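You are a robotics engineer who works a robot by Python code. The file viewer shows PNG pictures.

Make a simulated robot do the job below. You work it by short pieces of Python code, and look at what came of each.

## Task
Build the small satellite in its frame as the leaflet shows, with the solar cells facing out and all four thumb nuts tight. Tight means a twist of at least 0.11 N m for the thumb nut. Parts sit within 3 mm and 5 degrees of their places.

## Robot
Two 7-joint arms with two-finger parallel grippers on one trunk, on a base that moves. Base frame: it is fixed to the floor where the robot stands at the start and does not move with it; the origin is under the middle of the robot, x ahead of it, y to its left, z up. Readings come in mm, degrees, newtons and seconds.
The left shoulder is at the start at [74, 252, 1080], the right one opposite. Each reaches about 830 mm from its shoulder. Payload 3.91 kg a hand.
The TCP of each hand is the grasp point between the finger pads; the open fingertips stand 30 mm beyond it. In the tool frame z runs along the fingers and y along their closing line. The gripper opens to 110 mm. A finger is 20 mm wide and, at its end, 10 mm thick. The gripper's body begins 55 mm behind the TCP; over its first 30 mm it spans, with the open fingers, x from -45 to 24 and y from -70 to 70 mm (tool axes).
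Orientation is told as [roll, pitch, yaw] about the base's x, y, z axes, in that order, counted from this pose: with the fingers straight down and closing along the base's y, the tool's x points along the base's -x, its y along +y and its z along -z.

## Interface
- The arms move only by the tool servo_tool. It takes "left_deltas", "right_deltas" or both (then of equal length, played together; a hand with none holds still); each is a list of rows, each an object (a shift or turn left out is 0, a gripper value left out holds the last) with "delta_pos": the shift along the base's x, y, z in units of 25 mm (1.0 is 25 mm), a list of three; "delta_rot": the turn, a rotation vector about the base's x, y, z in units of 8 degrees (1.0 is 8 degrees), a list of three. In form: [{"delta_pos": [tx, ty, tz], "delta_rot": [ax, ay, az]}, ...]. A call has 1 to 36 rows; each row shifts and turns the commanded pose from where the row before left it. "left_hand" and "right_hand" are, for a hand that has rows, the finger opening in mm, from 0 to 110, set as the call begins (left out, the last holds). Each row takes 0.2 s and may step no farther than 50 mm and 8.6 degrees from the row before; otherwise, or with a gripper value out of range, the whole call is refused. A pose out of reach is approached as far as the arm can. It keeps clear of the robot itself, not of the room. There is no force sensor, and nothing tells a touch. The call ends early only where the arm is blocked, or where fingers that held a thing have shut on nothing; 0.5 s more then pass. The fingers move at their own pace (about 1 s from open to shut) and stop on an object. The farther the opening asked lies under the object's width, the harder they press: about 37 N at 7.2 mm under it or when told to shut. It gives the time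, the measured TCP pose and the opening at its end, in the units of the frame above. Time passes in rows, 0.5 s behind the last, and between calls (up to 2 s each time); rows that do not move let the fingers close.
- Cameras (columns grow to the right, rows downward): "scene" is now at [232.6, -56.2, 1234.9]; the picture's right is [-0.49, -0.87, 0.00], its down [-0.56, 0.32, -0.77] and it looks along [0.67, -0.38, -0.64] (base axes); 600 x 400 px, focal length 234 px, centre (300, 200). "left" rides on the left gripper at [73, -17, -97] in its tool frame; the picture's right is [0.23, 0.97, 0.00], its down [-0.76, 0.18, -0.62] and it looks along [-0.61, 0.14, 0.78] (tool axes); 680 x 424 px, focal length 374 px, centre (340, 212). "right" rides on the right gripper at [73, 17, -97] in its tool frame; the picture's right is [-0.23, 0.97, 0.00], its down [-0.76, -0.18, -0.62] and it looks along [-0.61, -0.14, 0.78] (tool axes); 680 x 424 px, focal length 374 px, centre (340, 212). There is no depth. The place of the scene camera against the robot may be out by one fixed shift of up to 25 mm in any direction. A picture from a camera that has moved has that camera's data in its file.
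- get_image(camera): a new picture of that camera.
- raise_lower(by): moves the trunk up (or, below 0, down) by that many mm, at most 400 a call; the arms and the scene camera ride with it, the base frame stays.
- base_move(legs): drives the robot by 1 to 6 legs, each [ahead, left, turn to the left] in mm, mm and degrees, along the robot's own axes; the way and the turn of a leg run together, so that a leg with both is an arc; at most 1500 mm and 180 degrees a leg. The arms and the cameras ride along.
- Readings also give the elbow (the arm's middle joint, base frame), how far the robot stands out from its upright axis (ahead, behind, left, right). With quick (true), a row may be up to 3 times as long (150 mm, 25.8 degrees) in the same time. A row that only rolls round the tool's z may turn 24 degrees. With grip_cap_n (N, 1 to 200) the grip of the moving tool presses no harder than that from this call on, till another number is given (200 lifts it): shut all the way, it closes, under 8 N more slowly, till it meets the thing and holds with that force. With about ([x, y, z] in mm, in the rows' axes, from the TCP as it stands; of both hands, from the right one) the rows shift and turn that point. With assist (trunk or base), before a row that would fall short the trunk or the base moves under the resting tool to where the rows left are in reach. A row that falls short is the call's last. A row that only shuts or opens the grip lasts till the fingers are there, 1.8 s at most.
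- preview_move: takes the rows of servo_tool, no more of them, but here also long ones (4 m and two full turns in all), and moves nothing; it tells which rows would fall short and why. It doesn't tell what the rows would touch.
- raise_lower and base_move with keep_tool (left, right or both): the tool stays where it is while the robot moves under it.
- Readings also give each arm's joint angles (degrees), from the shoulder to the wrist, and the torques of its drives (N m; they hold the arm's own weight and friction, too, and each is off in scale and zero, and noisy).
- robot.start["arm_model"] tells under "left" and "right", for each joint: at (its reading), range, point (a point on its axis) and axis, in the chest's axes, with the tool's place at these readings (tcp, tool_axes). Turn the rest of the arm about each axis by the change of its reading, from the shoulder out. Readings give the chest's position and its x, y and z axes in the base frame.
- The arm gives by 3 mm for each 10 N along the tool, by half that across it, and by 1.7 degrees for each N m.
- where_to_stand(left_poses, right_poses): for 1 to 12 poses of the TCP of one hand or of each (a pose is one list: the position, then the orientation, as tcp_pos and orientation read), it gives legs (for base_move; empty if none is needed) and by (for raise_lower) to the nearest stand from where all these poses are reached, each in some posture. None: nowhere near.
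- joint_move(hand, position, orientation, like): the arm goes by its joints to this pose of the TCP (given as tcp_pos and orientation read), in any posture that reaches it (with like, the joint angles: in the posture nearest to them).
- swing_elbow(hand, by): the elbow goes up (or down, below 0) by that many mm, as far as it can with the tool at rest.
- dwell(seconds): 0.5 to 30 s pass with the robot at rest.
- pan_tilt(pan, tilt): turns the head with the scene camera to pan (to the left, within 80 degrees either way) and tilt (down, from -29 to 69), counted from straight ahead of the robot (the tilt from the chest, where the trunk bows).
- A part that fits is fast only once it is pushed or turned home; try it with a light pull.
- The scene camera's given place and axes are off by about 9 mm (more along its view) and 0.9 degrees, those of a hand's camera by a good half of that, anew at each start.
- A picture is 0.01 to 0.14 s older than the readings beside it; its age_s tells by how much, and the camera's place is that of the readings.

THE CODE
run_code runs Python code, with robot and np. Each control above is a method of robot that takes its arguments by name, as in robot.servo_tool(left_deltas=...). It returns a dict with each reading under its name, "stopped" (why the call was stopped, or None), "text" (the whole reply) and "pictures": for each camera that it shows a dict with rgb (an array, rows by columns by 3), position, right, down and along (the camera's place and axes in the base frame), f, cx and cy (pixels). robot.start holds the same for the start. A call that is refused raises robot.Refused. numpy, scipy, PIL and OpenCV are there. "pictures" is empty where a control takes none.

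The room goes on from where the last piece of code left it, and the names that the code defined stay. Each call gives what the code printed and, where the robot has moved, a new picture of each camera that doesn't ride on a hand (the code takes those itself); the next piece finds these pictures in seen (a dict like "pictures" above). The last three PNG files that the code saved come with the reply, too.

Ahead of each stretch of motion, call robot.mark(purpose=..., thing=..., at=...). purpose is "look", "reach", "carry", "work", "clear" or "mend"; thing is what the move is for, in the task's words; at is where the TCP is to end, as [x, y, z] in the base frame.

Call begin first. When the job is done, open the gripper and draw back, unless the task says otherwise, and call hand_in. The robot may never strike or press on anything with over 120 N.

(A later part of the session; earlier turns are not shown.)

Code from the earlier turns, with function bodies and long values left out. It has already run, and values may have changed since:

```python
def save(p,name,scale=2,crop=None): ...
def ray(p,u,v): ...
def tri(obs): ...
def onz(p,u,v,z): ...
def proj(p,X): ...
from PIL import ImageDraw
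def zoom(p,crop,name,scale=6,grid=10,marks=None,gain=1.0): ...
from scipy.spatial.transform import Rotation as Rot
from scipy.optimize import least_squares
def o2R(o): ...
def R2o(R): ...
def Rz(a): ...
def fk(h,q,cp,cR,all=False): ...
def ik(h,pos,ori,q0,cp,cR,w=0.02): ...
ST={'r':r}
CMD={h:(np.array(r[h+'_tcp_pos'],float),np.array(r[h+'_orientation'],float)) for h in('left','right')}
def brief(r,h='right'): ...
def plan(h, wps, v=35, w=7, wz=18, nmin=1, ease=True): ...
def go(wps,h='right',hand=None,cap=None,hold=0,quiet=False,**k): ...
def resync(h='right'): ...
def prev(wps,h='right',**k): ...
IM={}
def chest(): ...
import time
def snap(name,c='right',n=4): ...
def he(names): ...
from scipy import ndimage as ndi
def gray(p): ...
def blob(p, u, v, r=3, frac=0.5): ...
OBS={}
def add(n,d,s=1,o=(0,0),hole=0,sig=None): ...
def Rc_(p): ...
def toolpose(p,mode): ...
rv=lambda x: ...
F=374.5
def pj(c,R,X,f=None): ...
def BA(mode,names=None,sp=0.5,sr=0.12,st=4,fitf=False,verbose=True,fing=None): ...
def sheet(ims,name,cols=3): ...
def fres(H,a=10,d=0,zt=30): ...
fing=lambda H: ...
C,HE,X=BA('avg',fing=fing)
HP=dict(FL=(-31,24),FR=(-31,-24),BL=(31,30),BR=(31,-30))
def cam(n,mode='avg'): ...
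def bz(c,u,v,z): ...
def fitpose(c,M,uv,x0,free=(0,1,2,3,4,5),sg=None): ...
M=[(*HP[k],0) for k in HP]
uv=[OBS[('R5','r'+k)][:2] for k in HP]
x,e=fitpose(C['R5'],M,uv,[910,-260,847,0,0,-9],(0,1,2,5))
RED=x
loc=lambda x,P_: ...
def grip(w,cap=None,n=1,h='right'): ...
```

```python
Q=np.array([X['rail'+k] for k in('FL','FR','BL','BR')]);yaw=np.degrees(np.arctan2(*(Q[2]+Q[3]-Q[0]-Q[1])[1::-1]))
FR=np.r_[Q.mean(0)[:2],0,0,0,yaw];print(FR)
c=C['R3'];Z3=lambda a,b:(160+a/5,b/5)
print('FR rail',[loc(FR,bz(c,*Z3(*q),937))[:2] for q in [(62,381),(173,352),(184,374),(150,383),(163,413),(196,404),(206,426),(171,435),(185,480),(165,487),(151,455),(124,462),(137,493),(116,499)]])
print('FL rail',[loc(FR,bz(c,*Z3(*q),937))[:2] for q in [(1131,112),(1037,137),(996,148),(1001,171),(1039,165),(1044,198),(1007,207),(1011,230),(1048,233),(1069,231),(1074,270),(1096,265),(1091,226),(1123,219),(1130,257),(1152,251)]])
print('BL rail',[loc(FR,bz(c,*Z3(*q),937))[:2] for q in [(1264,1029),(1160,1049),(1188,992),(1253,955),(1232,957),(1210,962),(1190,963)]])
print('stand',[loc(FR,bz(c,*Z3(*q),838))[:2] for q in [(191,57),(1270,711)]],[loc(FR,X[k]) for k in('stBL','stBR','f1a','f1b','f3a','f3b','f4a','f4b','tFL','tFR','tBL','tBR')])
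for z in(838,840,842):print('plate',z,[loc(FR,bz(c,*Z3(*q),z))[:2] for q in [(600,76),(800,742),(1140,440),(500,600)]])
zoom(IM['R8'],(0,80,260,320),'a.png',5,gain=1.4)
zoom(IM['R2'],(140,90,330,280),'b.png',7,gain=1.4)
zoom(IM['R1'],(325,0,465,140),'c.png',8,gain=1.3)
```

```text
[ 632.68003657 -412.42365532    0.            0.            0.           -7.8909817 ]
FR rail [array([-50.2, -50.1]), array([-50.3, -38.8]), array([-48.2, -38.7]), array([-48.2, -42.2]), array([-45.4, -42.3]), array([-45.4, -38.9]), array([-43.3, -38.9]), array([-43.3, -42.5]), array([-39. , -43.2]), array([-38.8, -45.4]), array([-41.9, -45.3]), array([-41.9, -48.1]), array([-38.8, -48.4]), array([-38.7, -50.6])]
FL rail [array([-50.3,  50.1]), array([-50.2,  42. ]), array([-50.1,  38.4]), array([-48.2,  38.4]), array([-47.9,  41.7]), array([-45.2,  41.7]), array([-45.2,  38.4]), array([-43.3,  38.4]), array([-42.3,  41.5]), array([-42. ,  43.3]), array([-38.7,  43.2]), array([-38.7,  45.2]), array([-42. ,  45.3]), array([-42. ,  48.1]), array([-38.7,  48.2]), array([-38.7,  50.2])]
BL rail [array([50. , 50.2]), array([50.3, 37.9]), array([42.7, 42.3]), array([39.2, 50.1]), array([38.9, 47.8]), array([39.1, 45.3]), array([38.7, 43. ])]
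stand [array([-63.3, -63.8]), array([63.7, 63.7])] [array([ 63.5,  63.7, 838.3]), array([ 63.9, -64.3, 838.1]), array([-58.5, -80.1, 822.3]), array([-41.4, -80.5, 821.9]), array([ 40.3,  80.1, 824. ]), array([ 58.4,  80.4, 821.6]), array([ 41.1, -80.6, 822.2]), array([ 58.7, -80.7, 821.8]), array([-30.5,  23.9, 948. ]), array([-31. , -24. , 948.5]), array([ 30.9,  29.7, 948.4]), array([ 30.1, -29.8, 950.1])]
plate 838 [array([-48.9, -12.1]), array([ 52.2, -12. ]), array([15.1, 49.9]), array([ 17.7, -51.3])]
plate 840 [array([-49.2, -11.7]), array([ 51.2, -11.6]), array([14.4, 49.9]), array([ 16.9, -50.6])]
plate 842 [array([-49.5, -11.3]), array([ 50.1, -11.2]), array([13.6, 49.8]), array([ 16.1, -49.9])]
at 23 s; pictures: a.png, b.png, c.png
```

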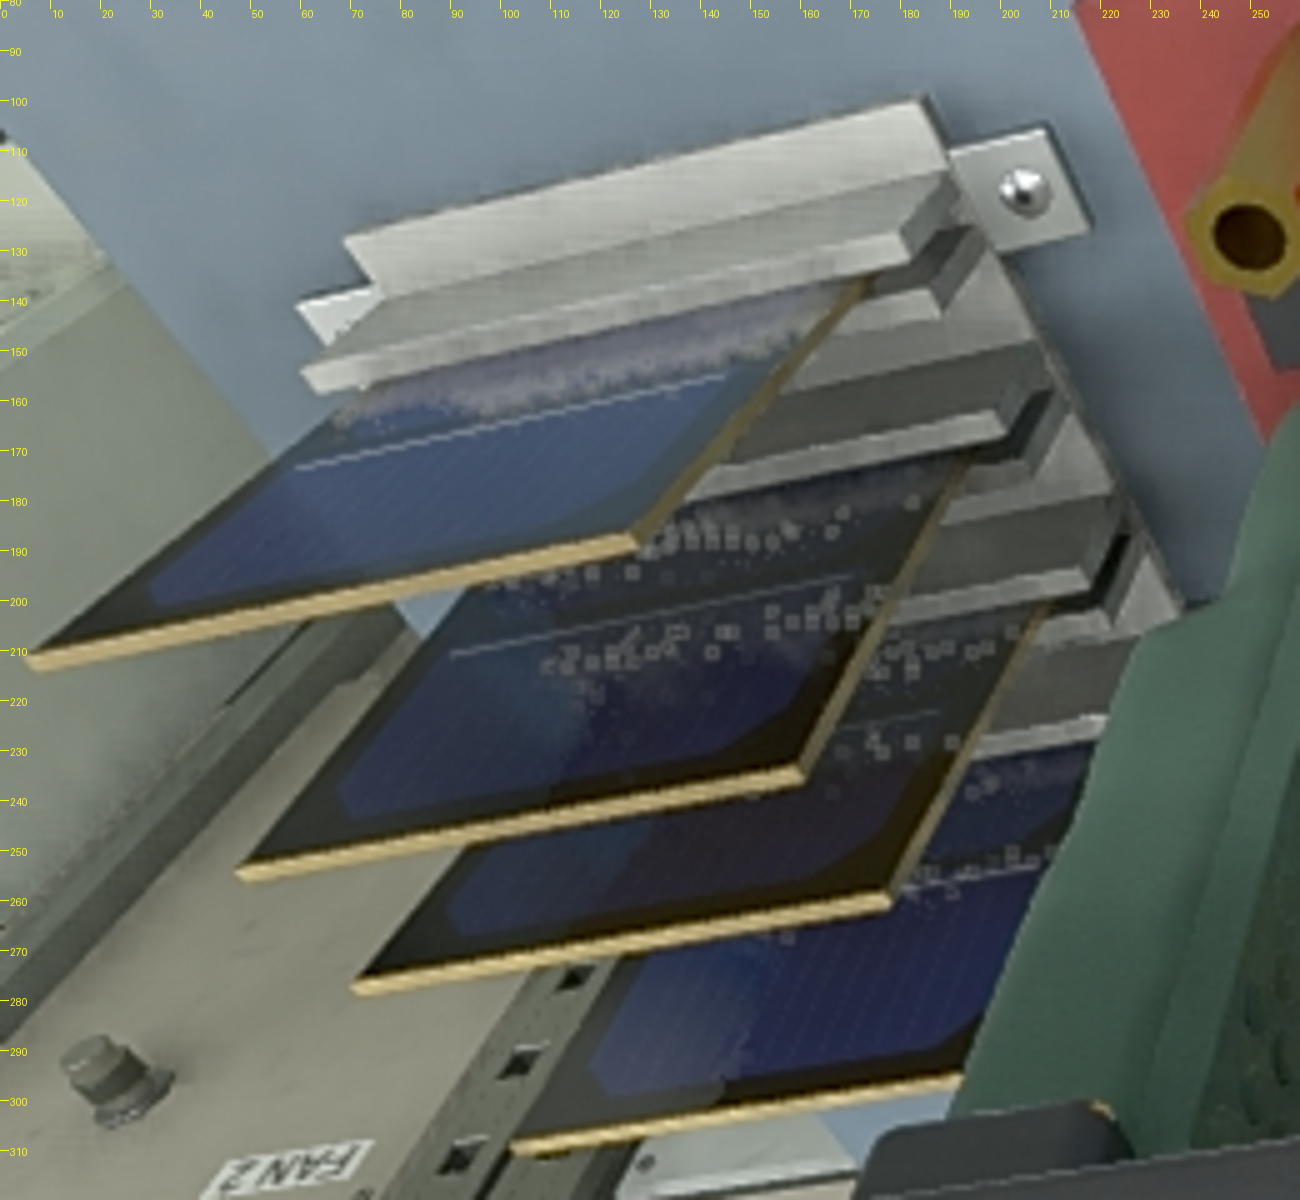

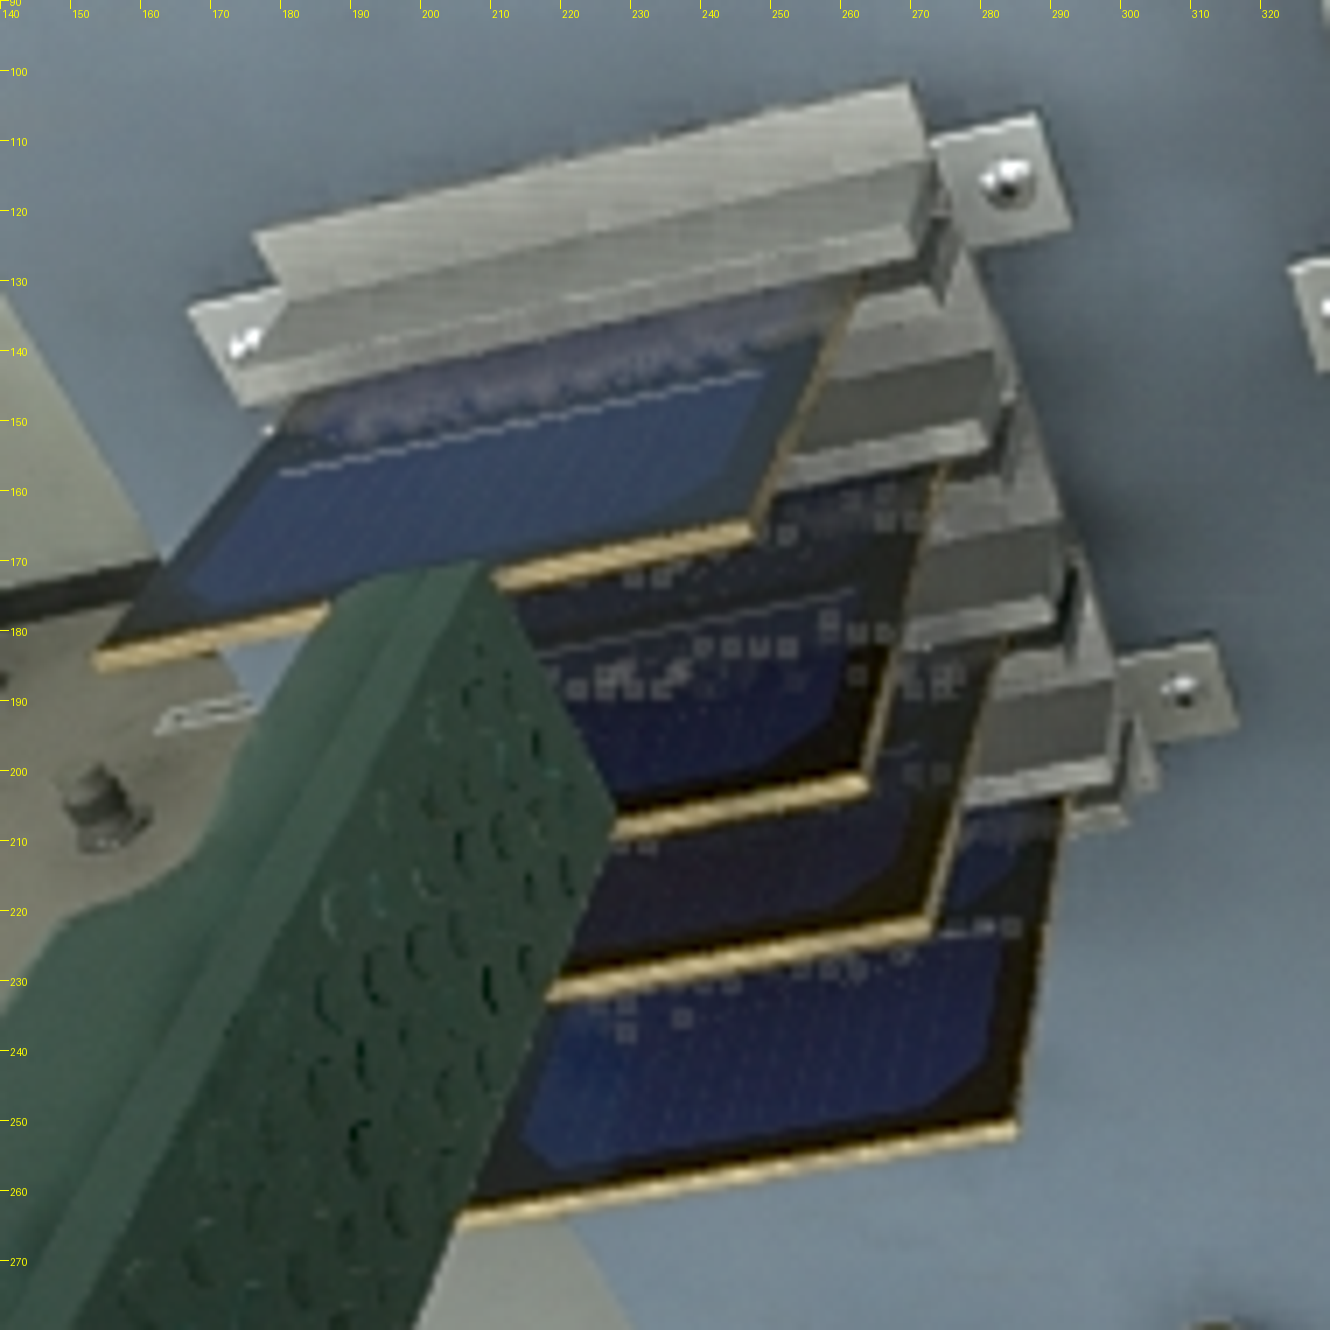

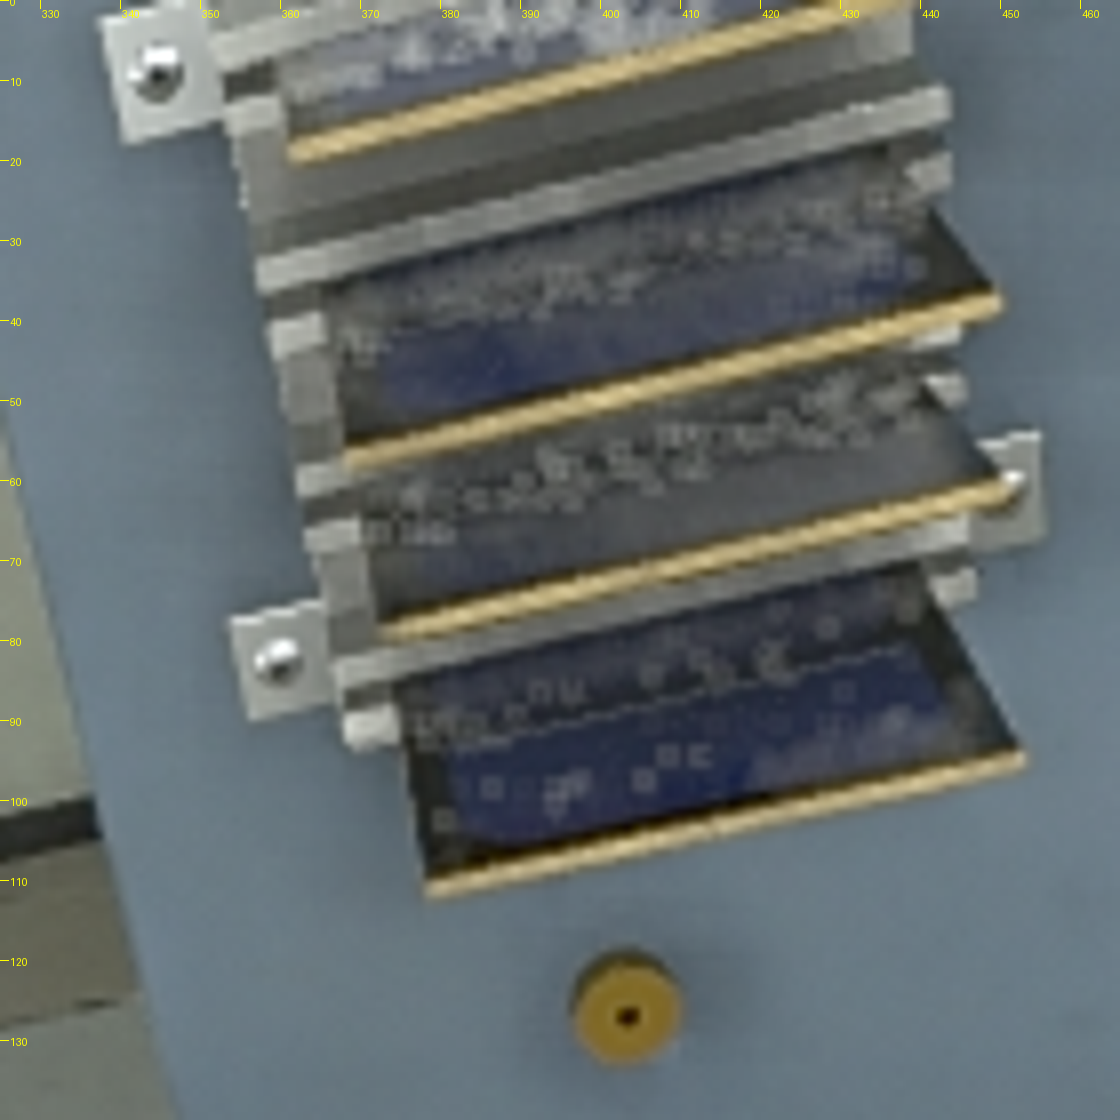

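```python
PAR=dict(ri=41.7,lip=38.6,g1=45.2,g2=48.1,l0=43.2,ro=50.,zr=937.,zp=842.,zs=838.,st=64.,zt=817.4,zf=821.5,f0=41.,f1=59.,f2=80.,rr=1.5,ztip=948.5,
         pw=41.,ph=95.,pt=1.,bh=40.,post=28.,lw=50.,lt=2.,kw=11.,kh=12.,kx=60.,ky=52.,kz=822.,kf0=36.,kf1=54.,kf2=68.)
def g_frame(P):
    B=[(-P['st'],-P['st'],P['zt'],P['st'],P['st'],P['zs']),(-P['ro'],-P['ro'],P['zs'],P['ro'],P['ro'],P['zp'])]
    for a in(-1,1):
        for b in(-1,1):
            for x0,x1,y0,y1 in[(P['ri'],P['ro'],P['ri'],P['ro']),(P['lip'],P['ri'],P['g2'],P['ro']),(P['lip'],P['ri'],P['l0'],P['g1']),(P['g2'],P['ro'],P['lip'],P['ri']),(P['l0'],P['g1'],P['lip'],P['ri'])]:
                B.append((a*x0,b*y0,P['zp'],a*x1,b*y1,P['zr']))
            B.append((a*P['f0'],b*P['st'],P['zt'],a*P['f1'],b*P['f2'],P['zf']))
    return B,[(*HP[k],P['zp'],P['ztip']-8,P['rr']) for k in HP],[]
def g_panel(P): return [(-P['pt'],-P['pw'],-P['ph'],P['pt'],P['pw'],0)],[],[]     # origin: middle of top edge, cells toward -x
def g_board(P,comp=(19,25,18)):   # origin: middle, at the level of the post tops
    z=-P['post']
    occ=[(x-4.2,y-4.2,z,x+4.2,y+4.2,0) for x,y in HP.values()]+[(-comp[0],-comp[1],z,comp[0],comp[1],z+comp[2]),(30,-22,z,39,22,z+10)]
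    return [(-P['bh'],-P['bh'],z-1.6,P['bh'],P['bh'],z)],[],occ
def g_lid(P): return [(-P['lw'],-P['lw'],-P['lt'],P['lw'],P['lw'],0),(-P['kw'],-P['kw'],0,P['kw'],P['kw'],P['kh'])],[],[]
def g_rack(P):
    B=[(-P['kx'],-P['ky'],P['zt'],P['kx'],P['ky'],P['kz'])]+[(a*P['kf0'],b*P['ky'],P['zt'],a*P['kf1'],b*P['kf2'],P['zf']) for a in(-1,1) for b in(-1,1)]
    return B,[],[(-50,-50,820,50,50,841)]
OBJ={}
def Rp(x): return Rot.from_euler('xyz',x[3:],degrees=True).as_matrix()
def nb(B):
    B=np.array(B,float).reshape(-1,2,3);return B.min(1),B.max(1)
def hit(o,Xl,lo,hi,end=0.3):
    if not len(lo): return np.zeros(len(Xl),bool)
    d=Xl-o;L=np.linalg.norm(d,axis=1);d=d/L[:,None];d[abs(d)<1e-9]=1e-9
    t0=(lo[None]-o)/d[:,None];t1=(hi[None]-o)/d[:,None]
    a=np.minimum(t0,t1).max(2);b=np.maximum(t0,t1).min(2)
    return ((b-a>0.02)&(a<L[:,None]-end)&(b>0)).any(1)
def fingerboxes(w):
    return nb([(-12.5,s*(w/2-.6),5,12.5,s*(w/2+12),31) for s in(-1,1)]+[(-15,s*(w/2-.6),-60,15,s*(w/2+22),8) for s in(-1,1)])
def visible(c,Xw,objs,poses,w,own=None):
    uv=pj(*c,Xw);ok=((Xw-c[0])@c[1][:,2]>20)&(uv[:,0]>4)&(uv[:,0]<676)&(uv[:,1]>4)&(uv[:,1]<336-(uv[:,0]-68)*0.1425-5)
    Rt=c[1]@HE[1].T;pt=c[0]-Rt@HE[0]
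    ok&=~hit(HE[0],(Xw-pt)@Rt,*fingerboxes(w))
    for n in objs:
        x=poses[n];R=Rp(x);B,Cy,O=OBJ[n](PAR);o=(c[0]-x[:3])@R;Xl=(Xw-x[:3])@R
        lo,hi=nb(B);m=0 if n==own else 0.8
        ok&=~hit(o,Xl,lo-m,hi+m,0.3 if n==own else 3)
        if O: ok&=~hit(o,Xl,*nb(O))
        if Cy: ok&=~hit(o,Xl,*nb([(a-2,b-2,z0,a+2,b+2,z1+8) for a,b,z0,z1,r_ in Cy]),end=25)
    return ok
def samples(c,objs,poses,w,step=3,use=None):
    out=[]
    for n in (use or objs):
        x=poses[n];R=Rp(x);B,Cy,O=OBJ[n](PAR);lo,hi=nb(B);BI=[];AB=[];AX=[];o=(c[0]-x[:3])@R
        for i in range(len(B)):
            for ax in range(3):
                j,k=[a for a in range(3) if a!=ax]
                for s in(0,1):
                    for t in(0,1):
                        e=np.zeros((2,3));e[:,j]=s;e[:,k]=t;e[1,ax]=1;E=lo[i]+e*(hi[i]-lo[i])
                        if n in('frame','rack') and E[:,2].max()<PAR['zt']+.1: continue
                        L=np.linalg.norm(np.diff(pj(*c,E@R.T+x[:3]),axis=0))
                        if L<4.5 or L>1500: continue
                        m=max(1,int((L-3)/step));ab=np.repeat(e[:1],m,0);ab[:,ax]=(1.5+(np.arange(m)+.5)/m*(L-3))/L
                        Pl=lo[i]+ab*(hi[i]-lo[i]);cnt=0
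                        for a in(-.05,.05):
                            for b in(-.05,.05):
                                Qq=Pl.copy();Qq[:,j]+=a;Qq[:,k]+=b
                                cnt=cnt+((Qq[:,None]>lo)&(Qq[:,None]<hi)).all(2).any(1)
                        kk=(cnt==1)|(cnt==3);BI+=[i]*kk.sum();AB+=list(ab[kk]);AX+=[ax]*kk.sum()
        CI=[];CT=[]
        for i,(a,b,z0,z1,r_) in enumerate(Cy):
            d=np.array([a,b])-o[:2];L=np.linalg.norm(d);d/=L
            m=int(min(300,np.linalg.norm(np.diff(pj(*c,np.array([[a,b,z0],[a,b,z1]])@R.T+x[:3]),axis=0)))/step)
            for s in(-1,1):
                for t in (np.arange(m)+.5)/max(m,1): CI.append(i);CT.append((-d[1]*s,d[0]*s,t))
        S=dict(n=n,bi=np.array(BI,int),ab=np.array(AB).reshape(-1,3),ci=np.array(CI,int),ct=np.array(CT).reshape(-1,3));S['keep']=np.arange(len(BI)+len(CI))
        if not len(S['keep']): continue
        Xw=spts(S,PAR,x);T_=np.eye(3)[np.array(AX+[2]*len(CI),int)]@R.T
        ok=visible(c,Xw,objs,poses,w,n);uv=pj(*c,Xw);t=pj(*c,Xw+T_*.1)-uv;t/=np.linalg.norm(t,axis=1)[:,None]
        S['keep']=np.where(ok)[0];S['uv']=uv[ok];S['nr']=np.c_[-t[:,1],t[:,0]][ok]
        if ok.any(): out.append(S)
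    # drop samples that have another model edge very near
    if out:
        U=np.vstack([S['uv'] for S in out]);N_=np.vstack([S['nr'] for S in out])
        for S in out:
            d=U[None]-S['uv'][:,None];dn=abs((d*S['nr'][:,None]).sum(2));dt=abs(d[...,0]*S['nr'][:,None,1]-d[...,1]*S['nr'][:,None,0])
            S['crowd']=((dn>0.3)&(dn<2.2)&(dt<step*.7)).any(1)
    return out
def spts(S,P,x):
    B,Cy,O=OBJ[S['n']](P);lo,hi=nb(B);Xl=lo[S['bi']]+S['ab']*(hi-lo)[S['bi']]
    if len(S['ci']):
        K=np.array(Cy)[S['ci']];ct=S['ct'];Xl=np.vstack([Xl,np.c_[K[:,:2]+ct[:,:2]*K[:,4:],K[:,2]+ct[:,2]*(K[:,3]-K[:,2])]])
    return Xl[S['keep']]@Rp(x).T+x[:3]
def measure(p,SS,Rg,thr=5):
    if 'spl' not in p: p['spl']=[ndi.spline_filter(np.asarray(p['rgb'],float)[...,i]) for i in range(3)]
    a=np.arange(-Rg-.5,Rg+.51,.125);out=[]
    for S in SS:
        nr=S['nr'];t=np.c_[nr[:,1],-nr[:,0]];G=0
        for k in(-1.2,-.4,.4,1.2):
            Qq=S['uv'][:,None]+a[None,:,None]*nr[:,None]+k*t[:,None]
            G=G+np.stack([ndi.map_coordinates(ch,[Qq[...,1]-.5,Qq[...,0]-.5],order=3,prefilter=False,mode='nearest') for ch in p['spl']],-1)/4
        g=np.linalg.norm(G[:,8:]-G[:,:-8],axis=2)/1.732;aa=a[4:-4]
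        pk=np.zeros_like(g,bool);pk[:,1:-1]=(g[:,1:-1]>=g[:,:-2])&(g[:,1:-1]>g[:,2:])
        sc=np.where(pk,g*np.exp(-.5*(aa/Rg)**2),0);i=sc.argmax(1);gg=g[np.arange(len(i)),i];ok=(sc.max(1)>0)&(gg>thr)
        S2=dict(S);S2['keep']=S['keep'][ok];S2['nr']=nr[ok];S2['m']=(S['uv']+aa[i][:,None]*nr)[ok];S2['wt']=(np.minimum(gg/20,1)*np.where(S['crowd'],.25,1))[ok]
        if ok.any(): out.append(S2)
    return out
def efit(views,poses,freeobj={},freepar=[],sched=(4,2.5,1.5,1.2),sp=1.0,sr=0.25,fixcam=False,pts=None,verbose=True,prior=None):
    # views: {name:[objs]} ; refines C[name], poses, PAR
    names=list(views)
    for n in names: C.setdefault(n,cam(n))
    pri={n:cam(n) for n in names}
    for Rg in sched:
        MS={n:measure(IM[n],samples(C[n],views[n],poses,IM[n]['w']),Rg) for n in names}
        def un(x):
            k=0;cs={};ps=dict(poses);P=dict(PAR)
            for n in names:
                if fixcam: cs[n]=C[n]
                else: cs[n]=(C[n][0]+x[k:k+3],rv(x[k+3:k+6])@C[n][1]);k+=6
            for o,f in freeobj.items(): y=np.array(poses[o],float);y[list(f)]+=x[k:k+len(f)];k+=len(f);ps[o]=y
            for q in freepar:P[q]+=x[k];k+=1
            return cs,ps,P
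        def res(x):
            cs,ps,P=un(x);E=[]
            for n in names:
                for S in MS[n]: E.append(((pj(*cs[n],spts(S,P,ps[S['n']]))-S['m'])*S['nr']).sum(1)*S['wt']/(0.25*Rg))
            e=np.concatenate(E);E=[np.sign(e)*np.sqrt(np.log1p(e*e))]
            for n,o,l,uv in (pts or []): E.append((pj(*cs[n],np.array(l) if o is None else ps[o][:3]+Rp(ps[o])@np.array(l))-np.array(uv[:2]))/0.12)
            if not fixcam:
                for n in names: E+= [(cs[n][0]-pri[n][0])/sp,Rot.from_matrix(cs[n][1]@pri[n][1].T).as_rotvec(degrees=True)/sr]
            if prior: E.append(prior(cs,ps,P))
            return np.r_[np.concatenate(E),x*0.05]
        N=(0 if fixcam else 6*len(names))+sum(map(len,freeobj.values()))+len(freepar)
        s=least_squares(res,np.zeros(N),max_nfev=15);cs,ps,P=un(s.x);C.update(cs);poses.update(ps);PAR.update(P)
    if verbose:
        for n in names:
            E={S['n']:((pj(*C[n],spts(S,PAR,poses[S['n']]))-S['m'])*S['nr']).sum(1) for S in MS[n]}
            print(n,'cam-prior',(C[n][0]-pri[n][0]).round(2),Rot.from_matrix(C[n][1]@pri[n][1].T).as_rotvec(degrees=True).round(2),{k:(len(e),round(float(np.median(abs(e))),2)) for k,e in E.items()})
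        for o in freeobj:print(o,np.round(poses[o],2))
        if freepar:print({q:round(float(PAR[q]),2) for q in freepar})
    return s
def overlay(n,objs,poses,name,crop=(0,0,680,340),scale=2.2,gain=1.4,extra=None):
    im=zoom(IM[n],crop,None,scale,grid=50 if scale<4 else 10,gain=gain,marks=extra);d=ImageDraw.Draw(im)
    for S in samples(C.get(n) or cam(n),objs,poses,IM[n]['w']):
        for u,v in S['uv']:
            a=(u-crop[0])*scale;b=(v-crop[1])*scale;d.rectangle([a-1,b-1,a,b],fill=(0,255,255))
    if name: im.save(name)
    return im
add('R8',dict(p1L=(637,541),p1R=(26,664),p2L=(804,772),p2R=(236,876),p3L=(891,900),p3R=(353,990),p4R=(513,1149),k1=(921,95),k2=(343,240),k3=(1045,125),k4=(1093,228),k5=(295,306)),5,(0,80))
add('R2',dict(p1L=(756,527),p1R=(95,662),p2L=(868,781),p3L=(931,923),p4L=(1017,1128),k1=(908,83),k2=(251,235),k3=(1035,113),k4=(1073,225),k5=(188,310),k6=(1215,640),k7=(1240,727)),7,(140,90))
add('R1',dict(p1R=(288,156),p2L=(1002,299),p2R=(344,461),p3R=(383,635),p4L=(1026,758),p4R=(426,890),k6=(1040,432),k7=(1045,537),k5=(102,18)),8,(325,0))
add('R0',dict(p1L=(462,662),p1R=(97,685),p2L=(478,783),p2R=(132,805),p3L=(489,855),p3R=(151,875),p4L=(502,960),p4R=(180,978),k1=(499,394),k2=(116,420),k3=(562,415),k4=(566,467),k5=(63,452)),6,(250,100))
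add('R8',dict(nut2=(1139,322),gBR=(786,576),gBL=(929,565)),2.2,hole=3.5)
add('R8',dict(lid1=(1406,40),lid2=(1483,185),railFR=(425,96),f3a=(1028,193),f3b=(1028,242),lidc1=(1311,38),lidc2=(1413,274)),2.2,sig=.7)
add('R3',dict(lidc1=(1187,92),lidc2=(1299,299),p1L=(266,427),p1R=(23,477),k1=(382,251),kn1=(1363,111),kn2=(1449,55),kn3=(1474,117),kn4=(1391,168)),2.2,sig=.7)
add('R2',dict(lidc1=(1288,91),lidc2=(1371,266),kn1=(1440,108),kn4=(1457,152)),2.2,sig=.7)
C,HE,X=BA('avg',fing=fing)
print({k:X[k].round(1).tolist() for k in X if k[0] in'pkl' or k[:2]=='ra'})
```

```text
avg cost 38.9 rms 0.21 he [ 2.29 -1.27 -0.71  0.46  0.27 -0.09 -0.  ] sd [0.35 0.39 0.32 0.14 0.15 0.08 0.  ]
   R0 [-1.4   1.52 -0.22  0.02 -0.16  0.  ]
   R1 [-0.49  0.69 -0.6  -0.08 -0.06  0.07]
   R2 [ 0.11 -0.35  0.37 -0.01  0.05 -0.02]
   R3 [ 0.22 -0.22 -0.06 -0.05  0.05  0.02]
   R4 [-0.05  0.05  0.14  0.   -0.03  0.03]
   R5 [-0.05 -0.03 -0.05  0.09 -0.   -0.06]
   R8 [-0.11  0.42 -0.34 -0.02 -0.01  0.02]
[(('R0', 'f3b'), array([-0.9,  0.5])), (('R3', 'p1L'), array([-1. ,  1.2])), (('R2', 'kn1'), array([-0.1, -1. ]))]
{'k1': [618.5, -536.5, 821.8], 'k2': [605.3, -635.9, 821.7], 'k3': [629.2, -522.4, 820.5], 'k4': [646.6, -525.2, 819.2], 'k5': [611.4, -651.8, 822.2], 'k6': [719.2, -534.5, 819.9], 'k7': [735.2, -537.0, 821.6], 'kn1': [682.0, -213.8, 847.8], 'kn4': [712.3, -195.3, 832.0], 'lid1': [677.8, -227.6, 822.1], 'lid2': [733.9, -200.1, 821.8], 'lidc1': [667.0, -254.1, 823.1], 'lidc2': [761.7, -217.0, 820.4], 'p1L': [630.7, -545.8, 916.1], 'p1R': [619.3, -629.3, 915.6], 'p2L': [667.4, -551.4, 915.4], 'p2R': [655.7, -634.2, 916.0], 'p3L': [689.7, -554.0, 916.5], 'p3R': [678.6, -636.7, 916.3], 'p4L': [726.2, -559.9, 916.2], 'p4R': [715.1, -642.1, 916.0], 'railBL': [689.5, -369.7, 936.9], 'railBR':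 [675.3, -469.0, 937.5], 'railFL': [589.8, -356.0, 937.1], 'railFR': [576.2, -455.4, 937.0]}
at 23 s; pictures: none, as the robot has not moved
```

```python
OBJ.update(frame=g_frame,rack=g_rack,lid=g_lid,red=g_board,green=lambda P:g_board(P,(18,17,15)),blue=lambda P:g_board(P,(19,21,14)),p1=g_panel,p2=g_panel,p3=g_panel,p4=g_panel)
PAR.update(ky=50,kf2=66,kx=62,kf0=35.5,kf1=53.5,pw=41.3,zf=821)
PO=dict(frame=FR.copy())
PO['rack']=np.r_[(X['k5'][:2]+X['k7'][:2])/2,0,0,0,-8]
for i,l in zip((1,2,3,4),(-2.3,2.3,-2.3,2.3)): PO['p%d'%i]=np.r_[(X['p%dL'%i]+X['p%dR'%i])/2,0,l,-8]
a=bz(C['R8'],1311/2.2,38/2.2,819.5);b=bz(C['R8'],1413/2.2,274/2.2,819.5);print(a,b,np.linalg.norm(a-b));e=(a-b)/np.linalg.norm(a-b)
PO['lid']=np.r_[(a+b)/2+50*np.array([e[1],-e[0],0]),0,0,np.degrees(np.arctan2(e[1],e[0]))]
for z in(829,831,833):print([loc(PO['lid'],bz(C['R3'],*OBS[('R3','kn%d'%i)][:2],z))[:2] for i in(1,2,3,4)])
PO['green']=np.r_[np.mean([X['g'+k] for k in HP],0),0,0,-13.8]
def holes(n,x,keys,r=8,c=None):
    c=c or C.get(n) or cam(n);out={}
    for k in keys:
        u,v=pj(*c,x[:3]+Rp(x)@np.r_[HP[k],0]);out[k]=blob(IM[n],u,v,r)[:2]
    return out
uv={k:blob(IM['R8'],u/2.2,v/2.2,11)[:2] for k,(u,v) in dict(FL=(891,203),FR=(549,280),BR=(644,584)).items()}
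PO['red'],e=fitpose(C['R8'],[(*HP[k],0) for k in uv],list(uv.values()),[632,-412,985,0,0,-8],(0,1,2,5));print(PO['red'],e)
base=['frame','rack','p1','p2','p3','p4','lid','green']
t=time.time()
efit({'R2':base,'R3':base,'R8':base+['red']},PO,dict(frame=(0,1,5),rack=(0,1,5),lid=(0,1,2,5),green=(0,1,2,5),red=range(6),**{'p%d'%i:(0,1,2,4,5) for i in(1,2,3,4)}),['ri','lip','g1','g2','l0','zr','zp','zs','st','zf','f0','f1','f2','rr','kx','ky','kz','kf0','kf1','kf2','pt','pw'],sched=(2.5,1.5,1.2),sp=.5,sr=.12,pts=[('R8','red',(*HP[k],0),uv[k]) for k in uv])
print(time.time()-t)
overlay('R3',base,PO,'a.png');overlay('R8',base+['red'],PO,'b.png');overlay('R3',base,PO,'c.png',(160,0,440,250),5)
```

```text
[ 668.35715675 -252.26902847  819.5       ] [ 762.48485147 -216.3962099   819.5       ] 100.73173295960868
[array([12.1, 12.4]), array([ 11.8, -12.8]), array([-13.7, -13.7]), array([-13.3,  11.4])]
[array([13.4, 13.1]), array([ 13.1, -12. ]), array([-12.2, -12.8]), array([-11.8,  12.1])]
[array([14.8, 13.8]), array([ 14.4, -11.1]), array([-10.7, -11.9]), array([-10.3,  12.8])]
[ 632.27654098 -412.32561389  984.95667955    0.            0.           -7.70313533] [ 0.03165106  0.10013513 -0.11438294 -0.07073915  0.10723594 -0.04808852]
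R2 cam-prior [0.19 0.1  0.24] [-0.04  0.19 -0.05] {'frame': (926, 0.22), 'rack': (70, 0.08), 'p1': (67, 0.07), 'p2': (42, 0.11), 'p3': (53, 0.07), 'p4': (72, 0.15), 'lid': (149, 0.43), 'green': (94, 0.2)}
R3 cam-prior [ 0.1  -0.46  0.02] [-0.    0.22  0.04] {'frame': (1055, 0.2), 'rack': (77, 0.07), 'p1': (136, 0.07), 'p2': (47, 0.05), 'p3': (8, 0.06), 'lid': (168, 0.38), 'green': (74, 0.33)}
R8 cam-prior [-0.3   0.36 -0.26] [-0.    0.18  0.01] {'frame': (290, 0.19), 'rack': (71, 0.07), 'p1': (146, 0.08), 'p2': (134, 0.07), 'p3': (70, 0.08), 'p4': (41, 0.08), 'lid': (106, 0.57), 'green': (6, 0.12), 'red': (198, 0.52)}
frame [ 631.58 -412.49    0.      0.      0.     -7.85]
rack [ 671.91 -594.07    0.      0.      0.     -7.81]
lid [ 695.18 -189.01  822.34    0.      0.   -159.47]
green [ 778.57 -428.5   846.71    0.      0.    -13.84]
red [ 631.8  -412.39  984.73   -0.43    0.21   -7.78]
p1 [ 624.57 -587.62  915.24    0.     -2.04   -7.9 ]
p2 [ 660.78 -592.34  915.71    0.      2.19   -7.9 ]
p3 [ 683.46 -595.2   915.87    0.     -2.33   -7.9 ]
p4 [ 719.57 -600.97  915.92    0.      1.31   -7.64]
{'ri': 41.82, 'lip': 38.39, 'g1': 44.94, 'g2': 47.92, 'l0': 43.03, 'zr': 938.26, 'zp': 843.19, 'zs': 838.25, 'st': 63.89, 'zf': 822.0, 'f0': 41.1, 'f1': 58.36, 'f2': 80.36, 'rr': 1.62, 'kx': 62.06, 'ky': 49.67, 'kz': 823.01, 'kf0': 36.22, 'kf1': 53.45, 'kf2': 65.47, 'pt': 1.27, 'pw': 41.03}
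9.747009515762329
at 23 s; pictures: a.png, b.png, c.png
```

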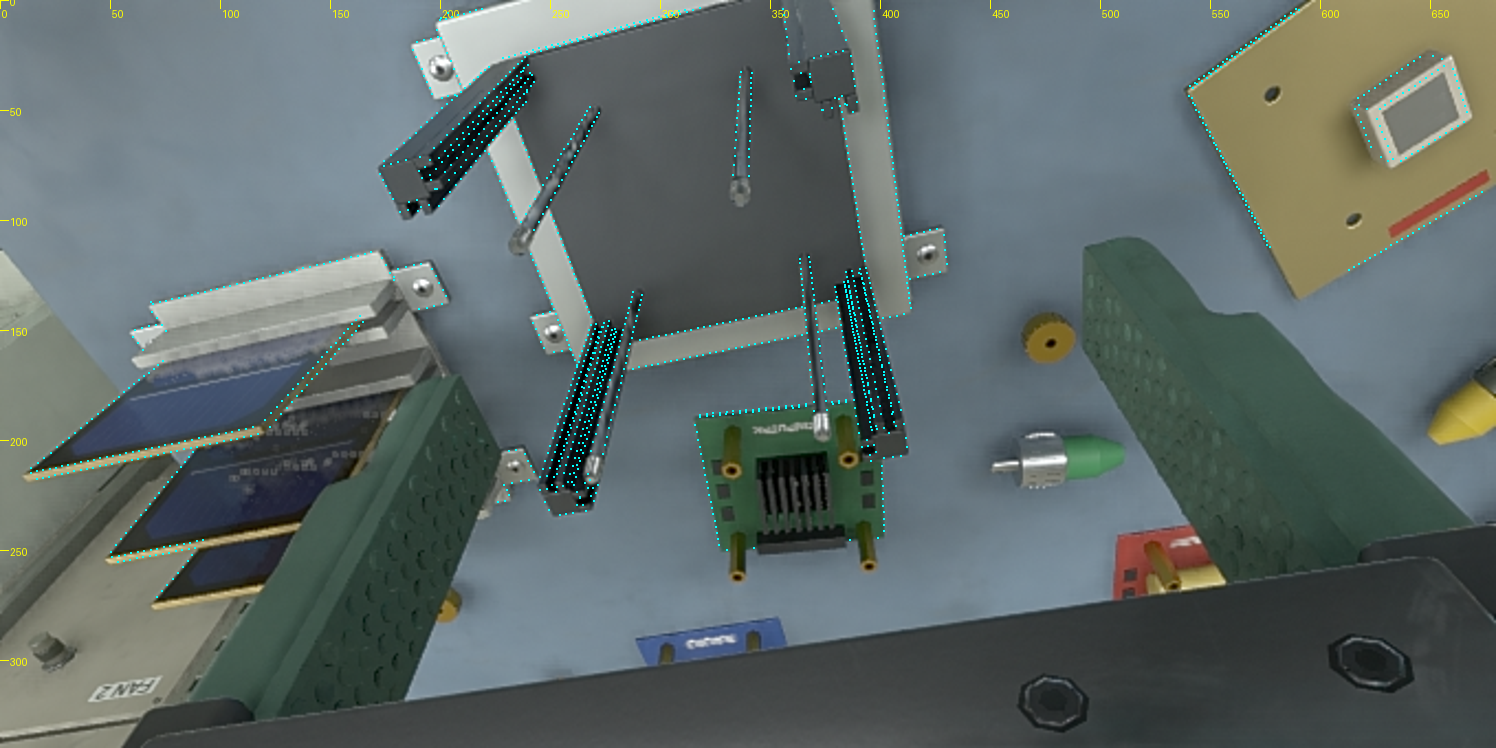

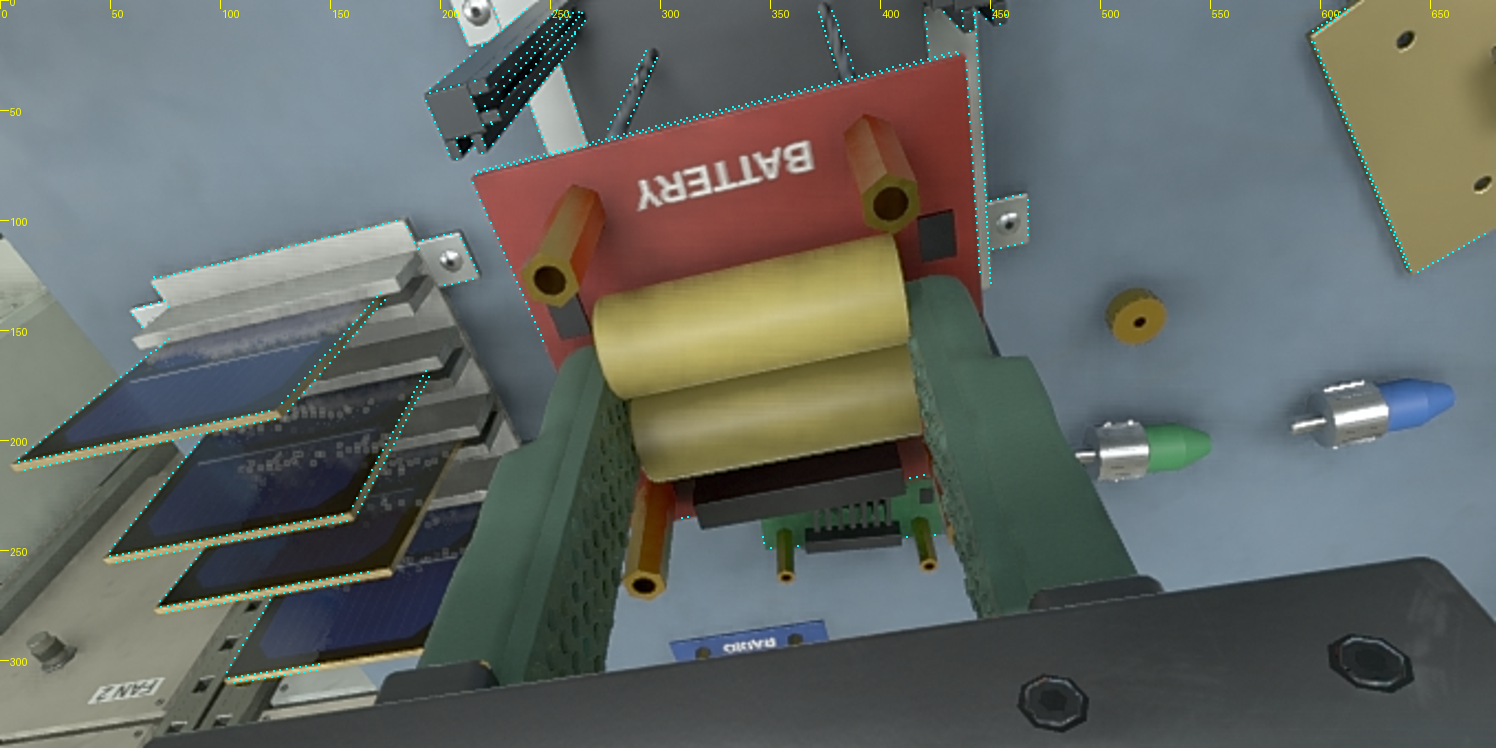

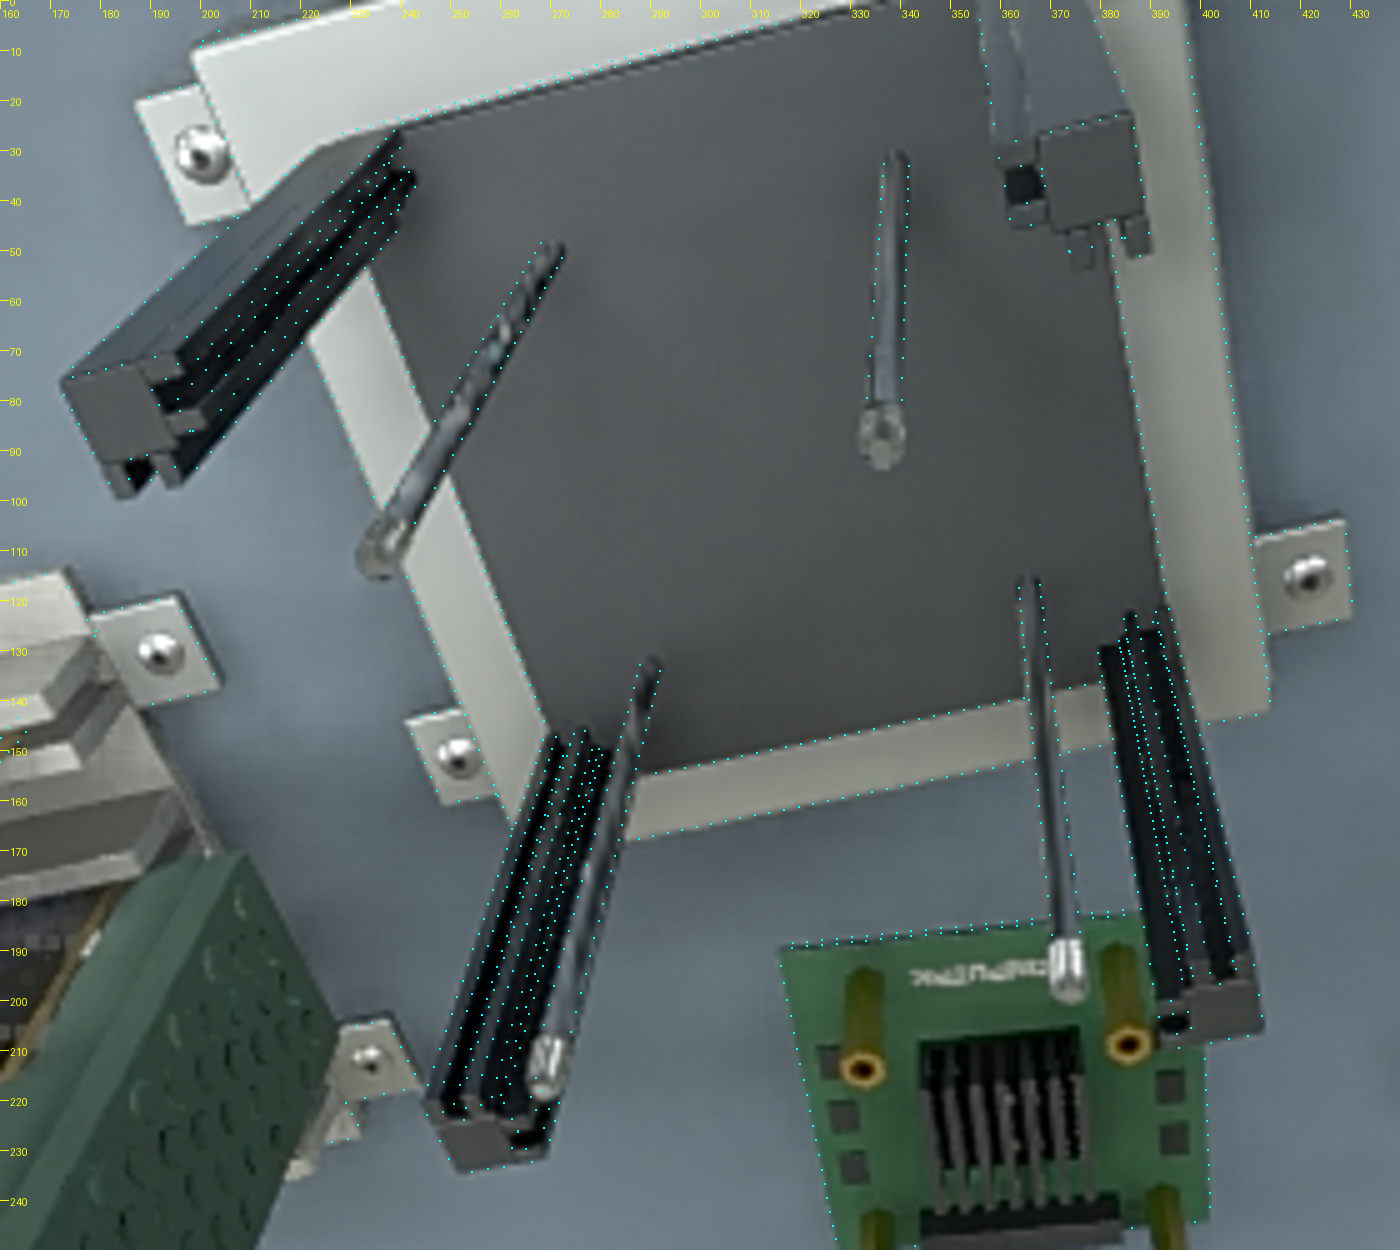

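```python
OBJ['red0']=g_board;PO['red0']=RED.copy();PAR.update(kw=12.5,kh=11);PO['lid'][2]=820.5;PO['lid'][:2]+=[.9,1.0]
C['R6']=cam('R6')
h6={k:blob(IM['R6'],u/2.2,v/2.2,11 if k[0]=='F' else 8)[:2] for k,(u,v) in dict(FL=(887,205),FR=(547,281),BL=(965,531)).items()}
PT=[('R8','red',(*HP[k],0),uv[k]) for k in uv]+[('R6','red0',(*HP[k],0),h6[k]) for k in h6]+[('R5','red0',(*HP[k],0),OBS[('R5','r'+k)]) for k in HP]+[(n,'green',(*HP[k],0),OBS[(n,'g'+k)]) for k in HP for n in('R2','R3','R4')]
V={'R2':base,'R3':base,'R8':base+['red'],'R4':base+['red0'],'R5':['red0','green'],'R6':['red0']}
def updHE(names):
    global HE
    d=np.mean([Rot.from_matrix(toolpose(IM[n],'avg')[1].T@C[n][1]@HE[1].T).as_rotvec(degrees=True) for n in names],0);print('dHE',d.round(2));HE=(HE[0],rv(d)@HE[1])
for it in range(2):
    efit(V,PO,dict(frame=(0,1,5),rack=(0,1,5),lid=(0,1,2,5),green=(0,1,2,5),red=range(6),red0=(0,1,2,5),**{'p%d'%i:(0,1,2,4,5) for i in(1,2,3,4)}),['ri','lip','g1','g2','l0','zr','zp','zs','st','zf','f0','f1','f2','rr','kx','ky','kz','kf0','kf1','kf2','pt','pw','bh','post','kw','kh','ro'],sched=(2.5,1.5,1.2) if it==0 else (1.2,),sp=.4,sr=.3 if it==0 else .1,pts=PT,verbose=it==1)
    if it==0: updHE(V)
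def rel(o,pt,ref='frame'):
    x=PO[o];f=PO[ref];R=Rp(f).T@Rp(x)
    return np.r_[Rp(f).T@(x[:3]+Rp(x)@np.array(pt,float)-f[:3]),Rot.from_matrix(R).as_euler('xyz',degrees=True)].round(2)
print(rel('red',(0,0,-PAR['post']-1.6)))
def vt(n):
    R=C[n][1]@HE[1].T;return np.r_[C[n][0]-R@HE[0],R2o(R)]
def cmpv(names):
  for n in names:
    v=vt(n);print(n,v.round(2),*[(m,((np.r_[toolpose(IM[n],m)[0],R2o(toolpose(IM[n],m)[1])]-v+180)%360-180).round(2)) for m in('tcp','cam','cmd')])
cmpv(V)
```

```text
dHE [ 0.07  0.13 -0.04]
R2 cam-prior [-0.03 -0.04  0.87] [-0.01 -0.   -0.07] {'frame': (920, 0.2), 'rack': (70, 0.08), 'p1': (68, 0.08), 'p2': (44, 0.07), 'p3': (54, 0.07), 'p4': (73, 0.18), 'lid': (157, 0.31), 'green': (94, 0.2)}
R3 cam-prior [ 0.09 -0.23  0.38] [-0.    0.02 -0.  ] {'frame': (1055, 0.19), 'rack': (92, 0.07), 'p1': (136, 0.07), 'p2': (46, 0.06), 'p3': (8, 0.04), 'lid': (192, 0.2), 'green': (74, 0.16)}
R8 cam-prior [-0.21  0.33  0.18] [ 0.03  0.   -0.02] {'frame': (291, 0.19), 'rack': (71, 0.07), 'p1': (146, 0.08), 'p2': (134, 0.07), 'p3': (71, 0.08), 'p4': (41, 0.09), 'lid': (106, 0.56), 'green': (6, 0.07), 'red': (193, 0.27)}
R4 cam-prior [ 0.31 -0.05 -0.37] [-0.01 -0.    0.06] {'frame': (50, 0.18), 'rack': (65, 0.15), 'green': (170, 0.29), 'red0': (80, 0.2)}
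R5 cam-prior [-0.27  0.2  -0.95] [-0.03 -0.05  0.05] {'red0': (211, 0.15), 'green': (19, 0.16)}
R6 cam-prior [ 0.11 -0.2  -0.11] [0.   0.05 0.  ] {'red0': (222, 0.17)}
frame [ 632.1  -412.69    0.      0.      0.     -7.83]
rack [ 672.97 -595.09    0.      0.      0.     -7.8 ]
lid [ 695.65 -188.82  822.53    0.      0.   -159.49]
green [ 779.27 -428.79  846.78    0.      0.    -13.72]
red [ 632.01 -412.48  985.12   -0.37    0.11   -7.77]
red0 [ 911.73 -261.22  846.06    0.      0.     -8.69]
p1 [ 625.   -588.36  915.22    0.     -2.08   -7.89]
p2 [ 661.29 -593.    915.79    0.      2.16   -7.88]
p3 [ 684.08 -595.91  915.92    0.     -2.27   -7.87]
p4 [ 720.27 -601.74  916.03    0.      1.16   -7.6 ]
{'ri': 41.98, 'lip': 38.55, 'g1': 45.14, 'g2': 48.12, 'l0': 43.21, 'zr': 938.01, 'zp': 842.74, 'zs': 838.01, 'st': 64.03, 'zf': 821.47, 'f0': 41.31, 'f1': 58.61, 'f2': 80.71, 'rr': 1.74, 'kx': 62.6, 'ky': 49.87, 'kz': 822.46, 'kf0': 36.68, 'kf1': 53.94, 'kf2': 65.76, 'pt': 1.27, 'pw': 41.17, 'bh': 39.94, 'post': 27.49, 'kw': 12.29, 'kh': 10.38, 'ro': 50.22}
[ -0.18   0.01 956.03  -0.37   0.11   0.06]
R2 [ 585.42 -445.08 1075.13   -0.05    0.17   -8.09] ('tcp', array([ 0.58, -0.12, -0.83,  0.05, -0.07,  0.09])) ('cam', array([-0.47,  0.43, -0.93, -0.02,  0.08,  0.06])) ('cmd', array([-0.42,  0.08, -0.13,  0.05, -0.17,  0.09]))
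R3 [ 622.53 -385.78 1014.82   -0.01    0.19   -8.07] ('tcp', array([-0.13,  0.08, -0.12,  0.01,  0.01, -0.03])) ('cam', array([ 0.02,  0.4 , -0.59,  0.  , -0.05,  0.04])) ('cmd', array([-0.53,  0.78,  0.18,  0.01, -0.19,  0.07]))
R8 [ 632.9  -412.29  994.61   -0.13   -0.04   -8.08] ('tcp', array([-0.1 , -1.31, -0.01,  0.03,  0.04,  0.08])) ('cam', array([ 0.55,  0.59, -0.32, -0.09, -0.06, -0.03])) ('cmd', array([-0.2 , -0.11, -1.61,  0.13,  0.04,  0.08]))
R4 [ 775.82 -320.16  984.46   -0.04    0.03   -7.97] ('tcp', array([-0.42,  0.06,  0.44,  0.04, -0.03, -0.03])) ('cam', array([-0.28, -0.08,  0.28, -0.03,  0.04, -0.09])) ('cmd', array([-0.82,  0.16,  0.54,  0.04, -0.03, -0.03]))
R5 [ 904.14 -255.55  904.76    0.13    0.07   -9.05] ('tcp', array([ 0.16, -0.05,  0.54, -0.03,  0.03, -0.05])) ('cam', array([ 0.14, -0.37,  1.19,  0.07,  0.08, -0.05])) ('cmd', array([ 0.86, -0.45,  0.24, -0.13, -0.07,  0.05]))
R6 [ 912.43 -260.62  855.92    0.2    -0.1    -9.04] ('tcp', array([ 0.27,  0.62, -0.62,  0.  , -0.  , -0.06])) ('cam', array([-0.33, -0.24,  0.97,  0.  , -0.09,  0.06])) ('cmd', array([-0.13, -0.58, -0.42, -0.2 ,  0.1 ,  0.14]))
at 23 s; pictures: none, as the robot has not moved
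```

```python
CNT=[8];LAST=['R8']
def dgo(dp,do=(0,0,0),**k):
    p,o=CMD['right'];k.setdefault('v',4);return go([(p+np.array(dp,float),o+np.array(do,float))],**k)
def newshot():
    CNT[0]+=1;n='R%d'%CNT[0];snap(n);return n
def carry(o,a,b):
    # move the held object's pose from camera a to camera b
    R=b[1]@a[1].T;x=PO[o];e=Rot.from_matrix(R@Rp(x)).as_euler('xyz',degrees=True)
    PO[o]=np.r_[b[0]+R@(x[:3]-a[0]),e]
def trackb(o,n=None,keys=('FL','FR','BR'),show=True):
    n=n or newshot();C[n]=cam(n);carry(o,C[LAST[0]],C[n]);c0=C[n]
    h=holes(n,PO[o],keys,11);pts=[(n,o,(*HP[k],0),h[k]) for k in h]
    efit({n:base+[o]},PO,{o:range(6)},pts=pts,sp=.7,sr=.12);LAST[0]=n
    print('rel',rel(o,(0,0,-PAR['post']-1.6)));cmpv([n])
    if show: overlay(n,base+[o],PO,'a.png')
    return n
dgo([0.1,-0.1,-5.5],[0.2,0,0],v=3);trackb('red');
```

```text
t 24.2 right [633.3, -412.2, 987.9] [-0.1, 0.0, -8.0] w 49.5 q [130.2, 57.3, -79.7, 128.5, 105.0, -100.9, 72.8] tq [12.0, -0.57, 6.59, -1.57, -0.12, 0.06, -0.05]  
R9 cam-prior [0.09 0.25 0.74] [ 0.01 -0.    0.01] {'frame': (314, 0.19), 'rack': (95, 0.07), 'p1': (148, 0.08), 'p2': (139, 0.07), 'p3': (74, 0.05), 'p4': (41, 0.08), 'lid': (100, 0.49), 'green': (9, 0.06), 'red': (201, 0.21)}
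red [ 632.47 -412.11  979.19   -0.37    0.1    -7.74]
rel [  0.23   0.44 950.11  -0.37   0.1    0.09]
R9 [ 633.37 -411.93  988.68   -0.15   -0.05   -8.06] ('tcp', array([-0.07, -0.27, -0.78,  0.05,  0.05,  0.06])) ('cam', array([-0.13, -0.27, -0.7 , -0.06, -0.05, -0.08])) ('cmd', array([-0.57, -0.57, -1.18,  0.35,  0.05,  0.06]))
at 24 s; pictures: scene, a.png
```

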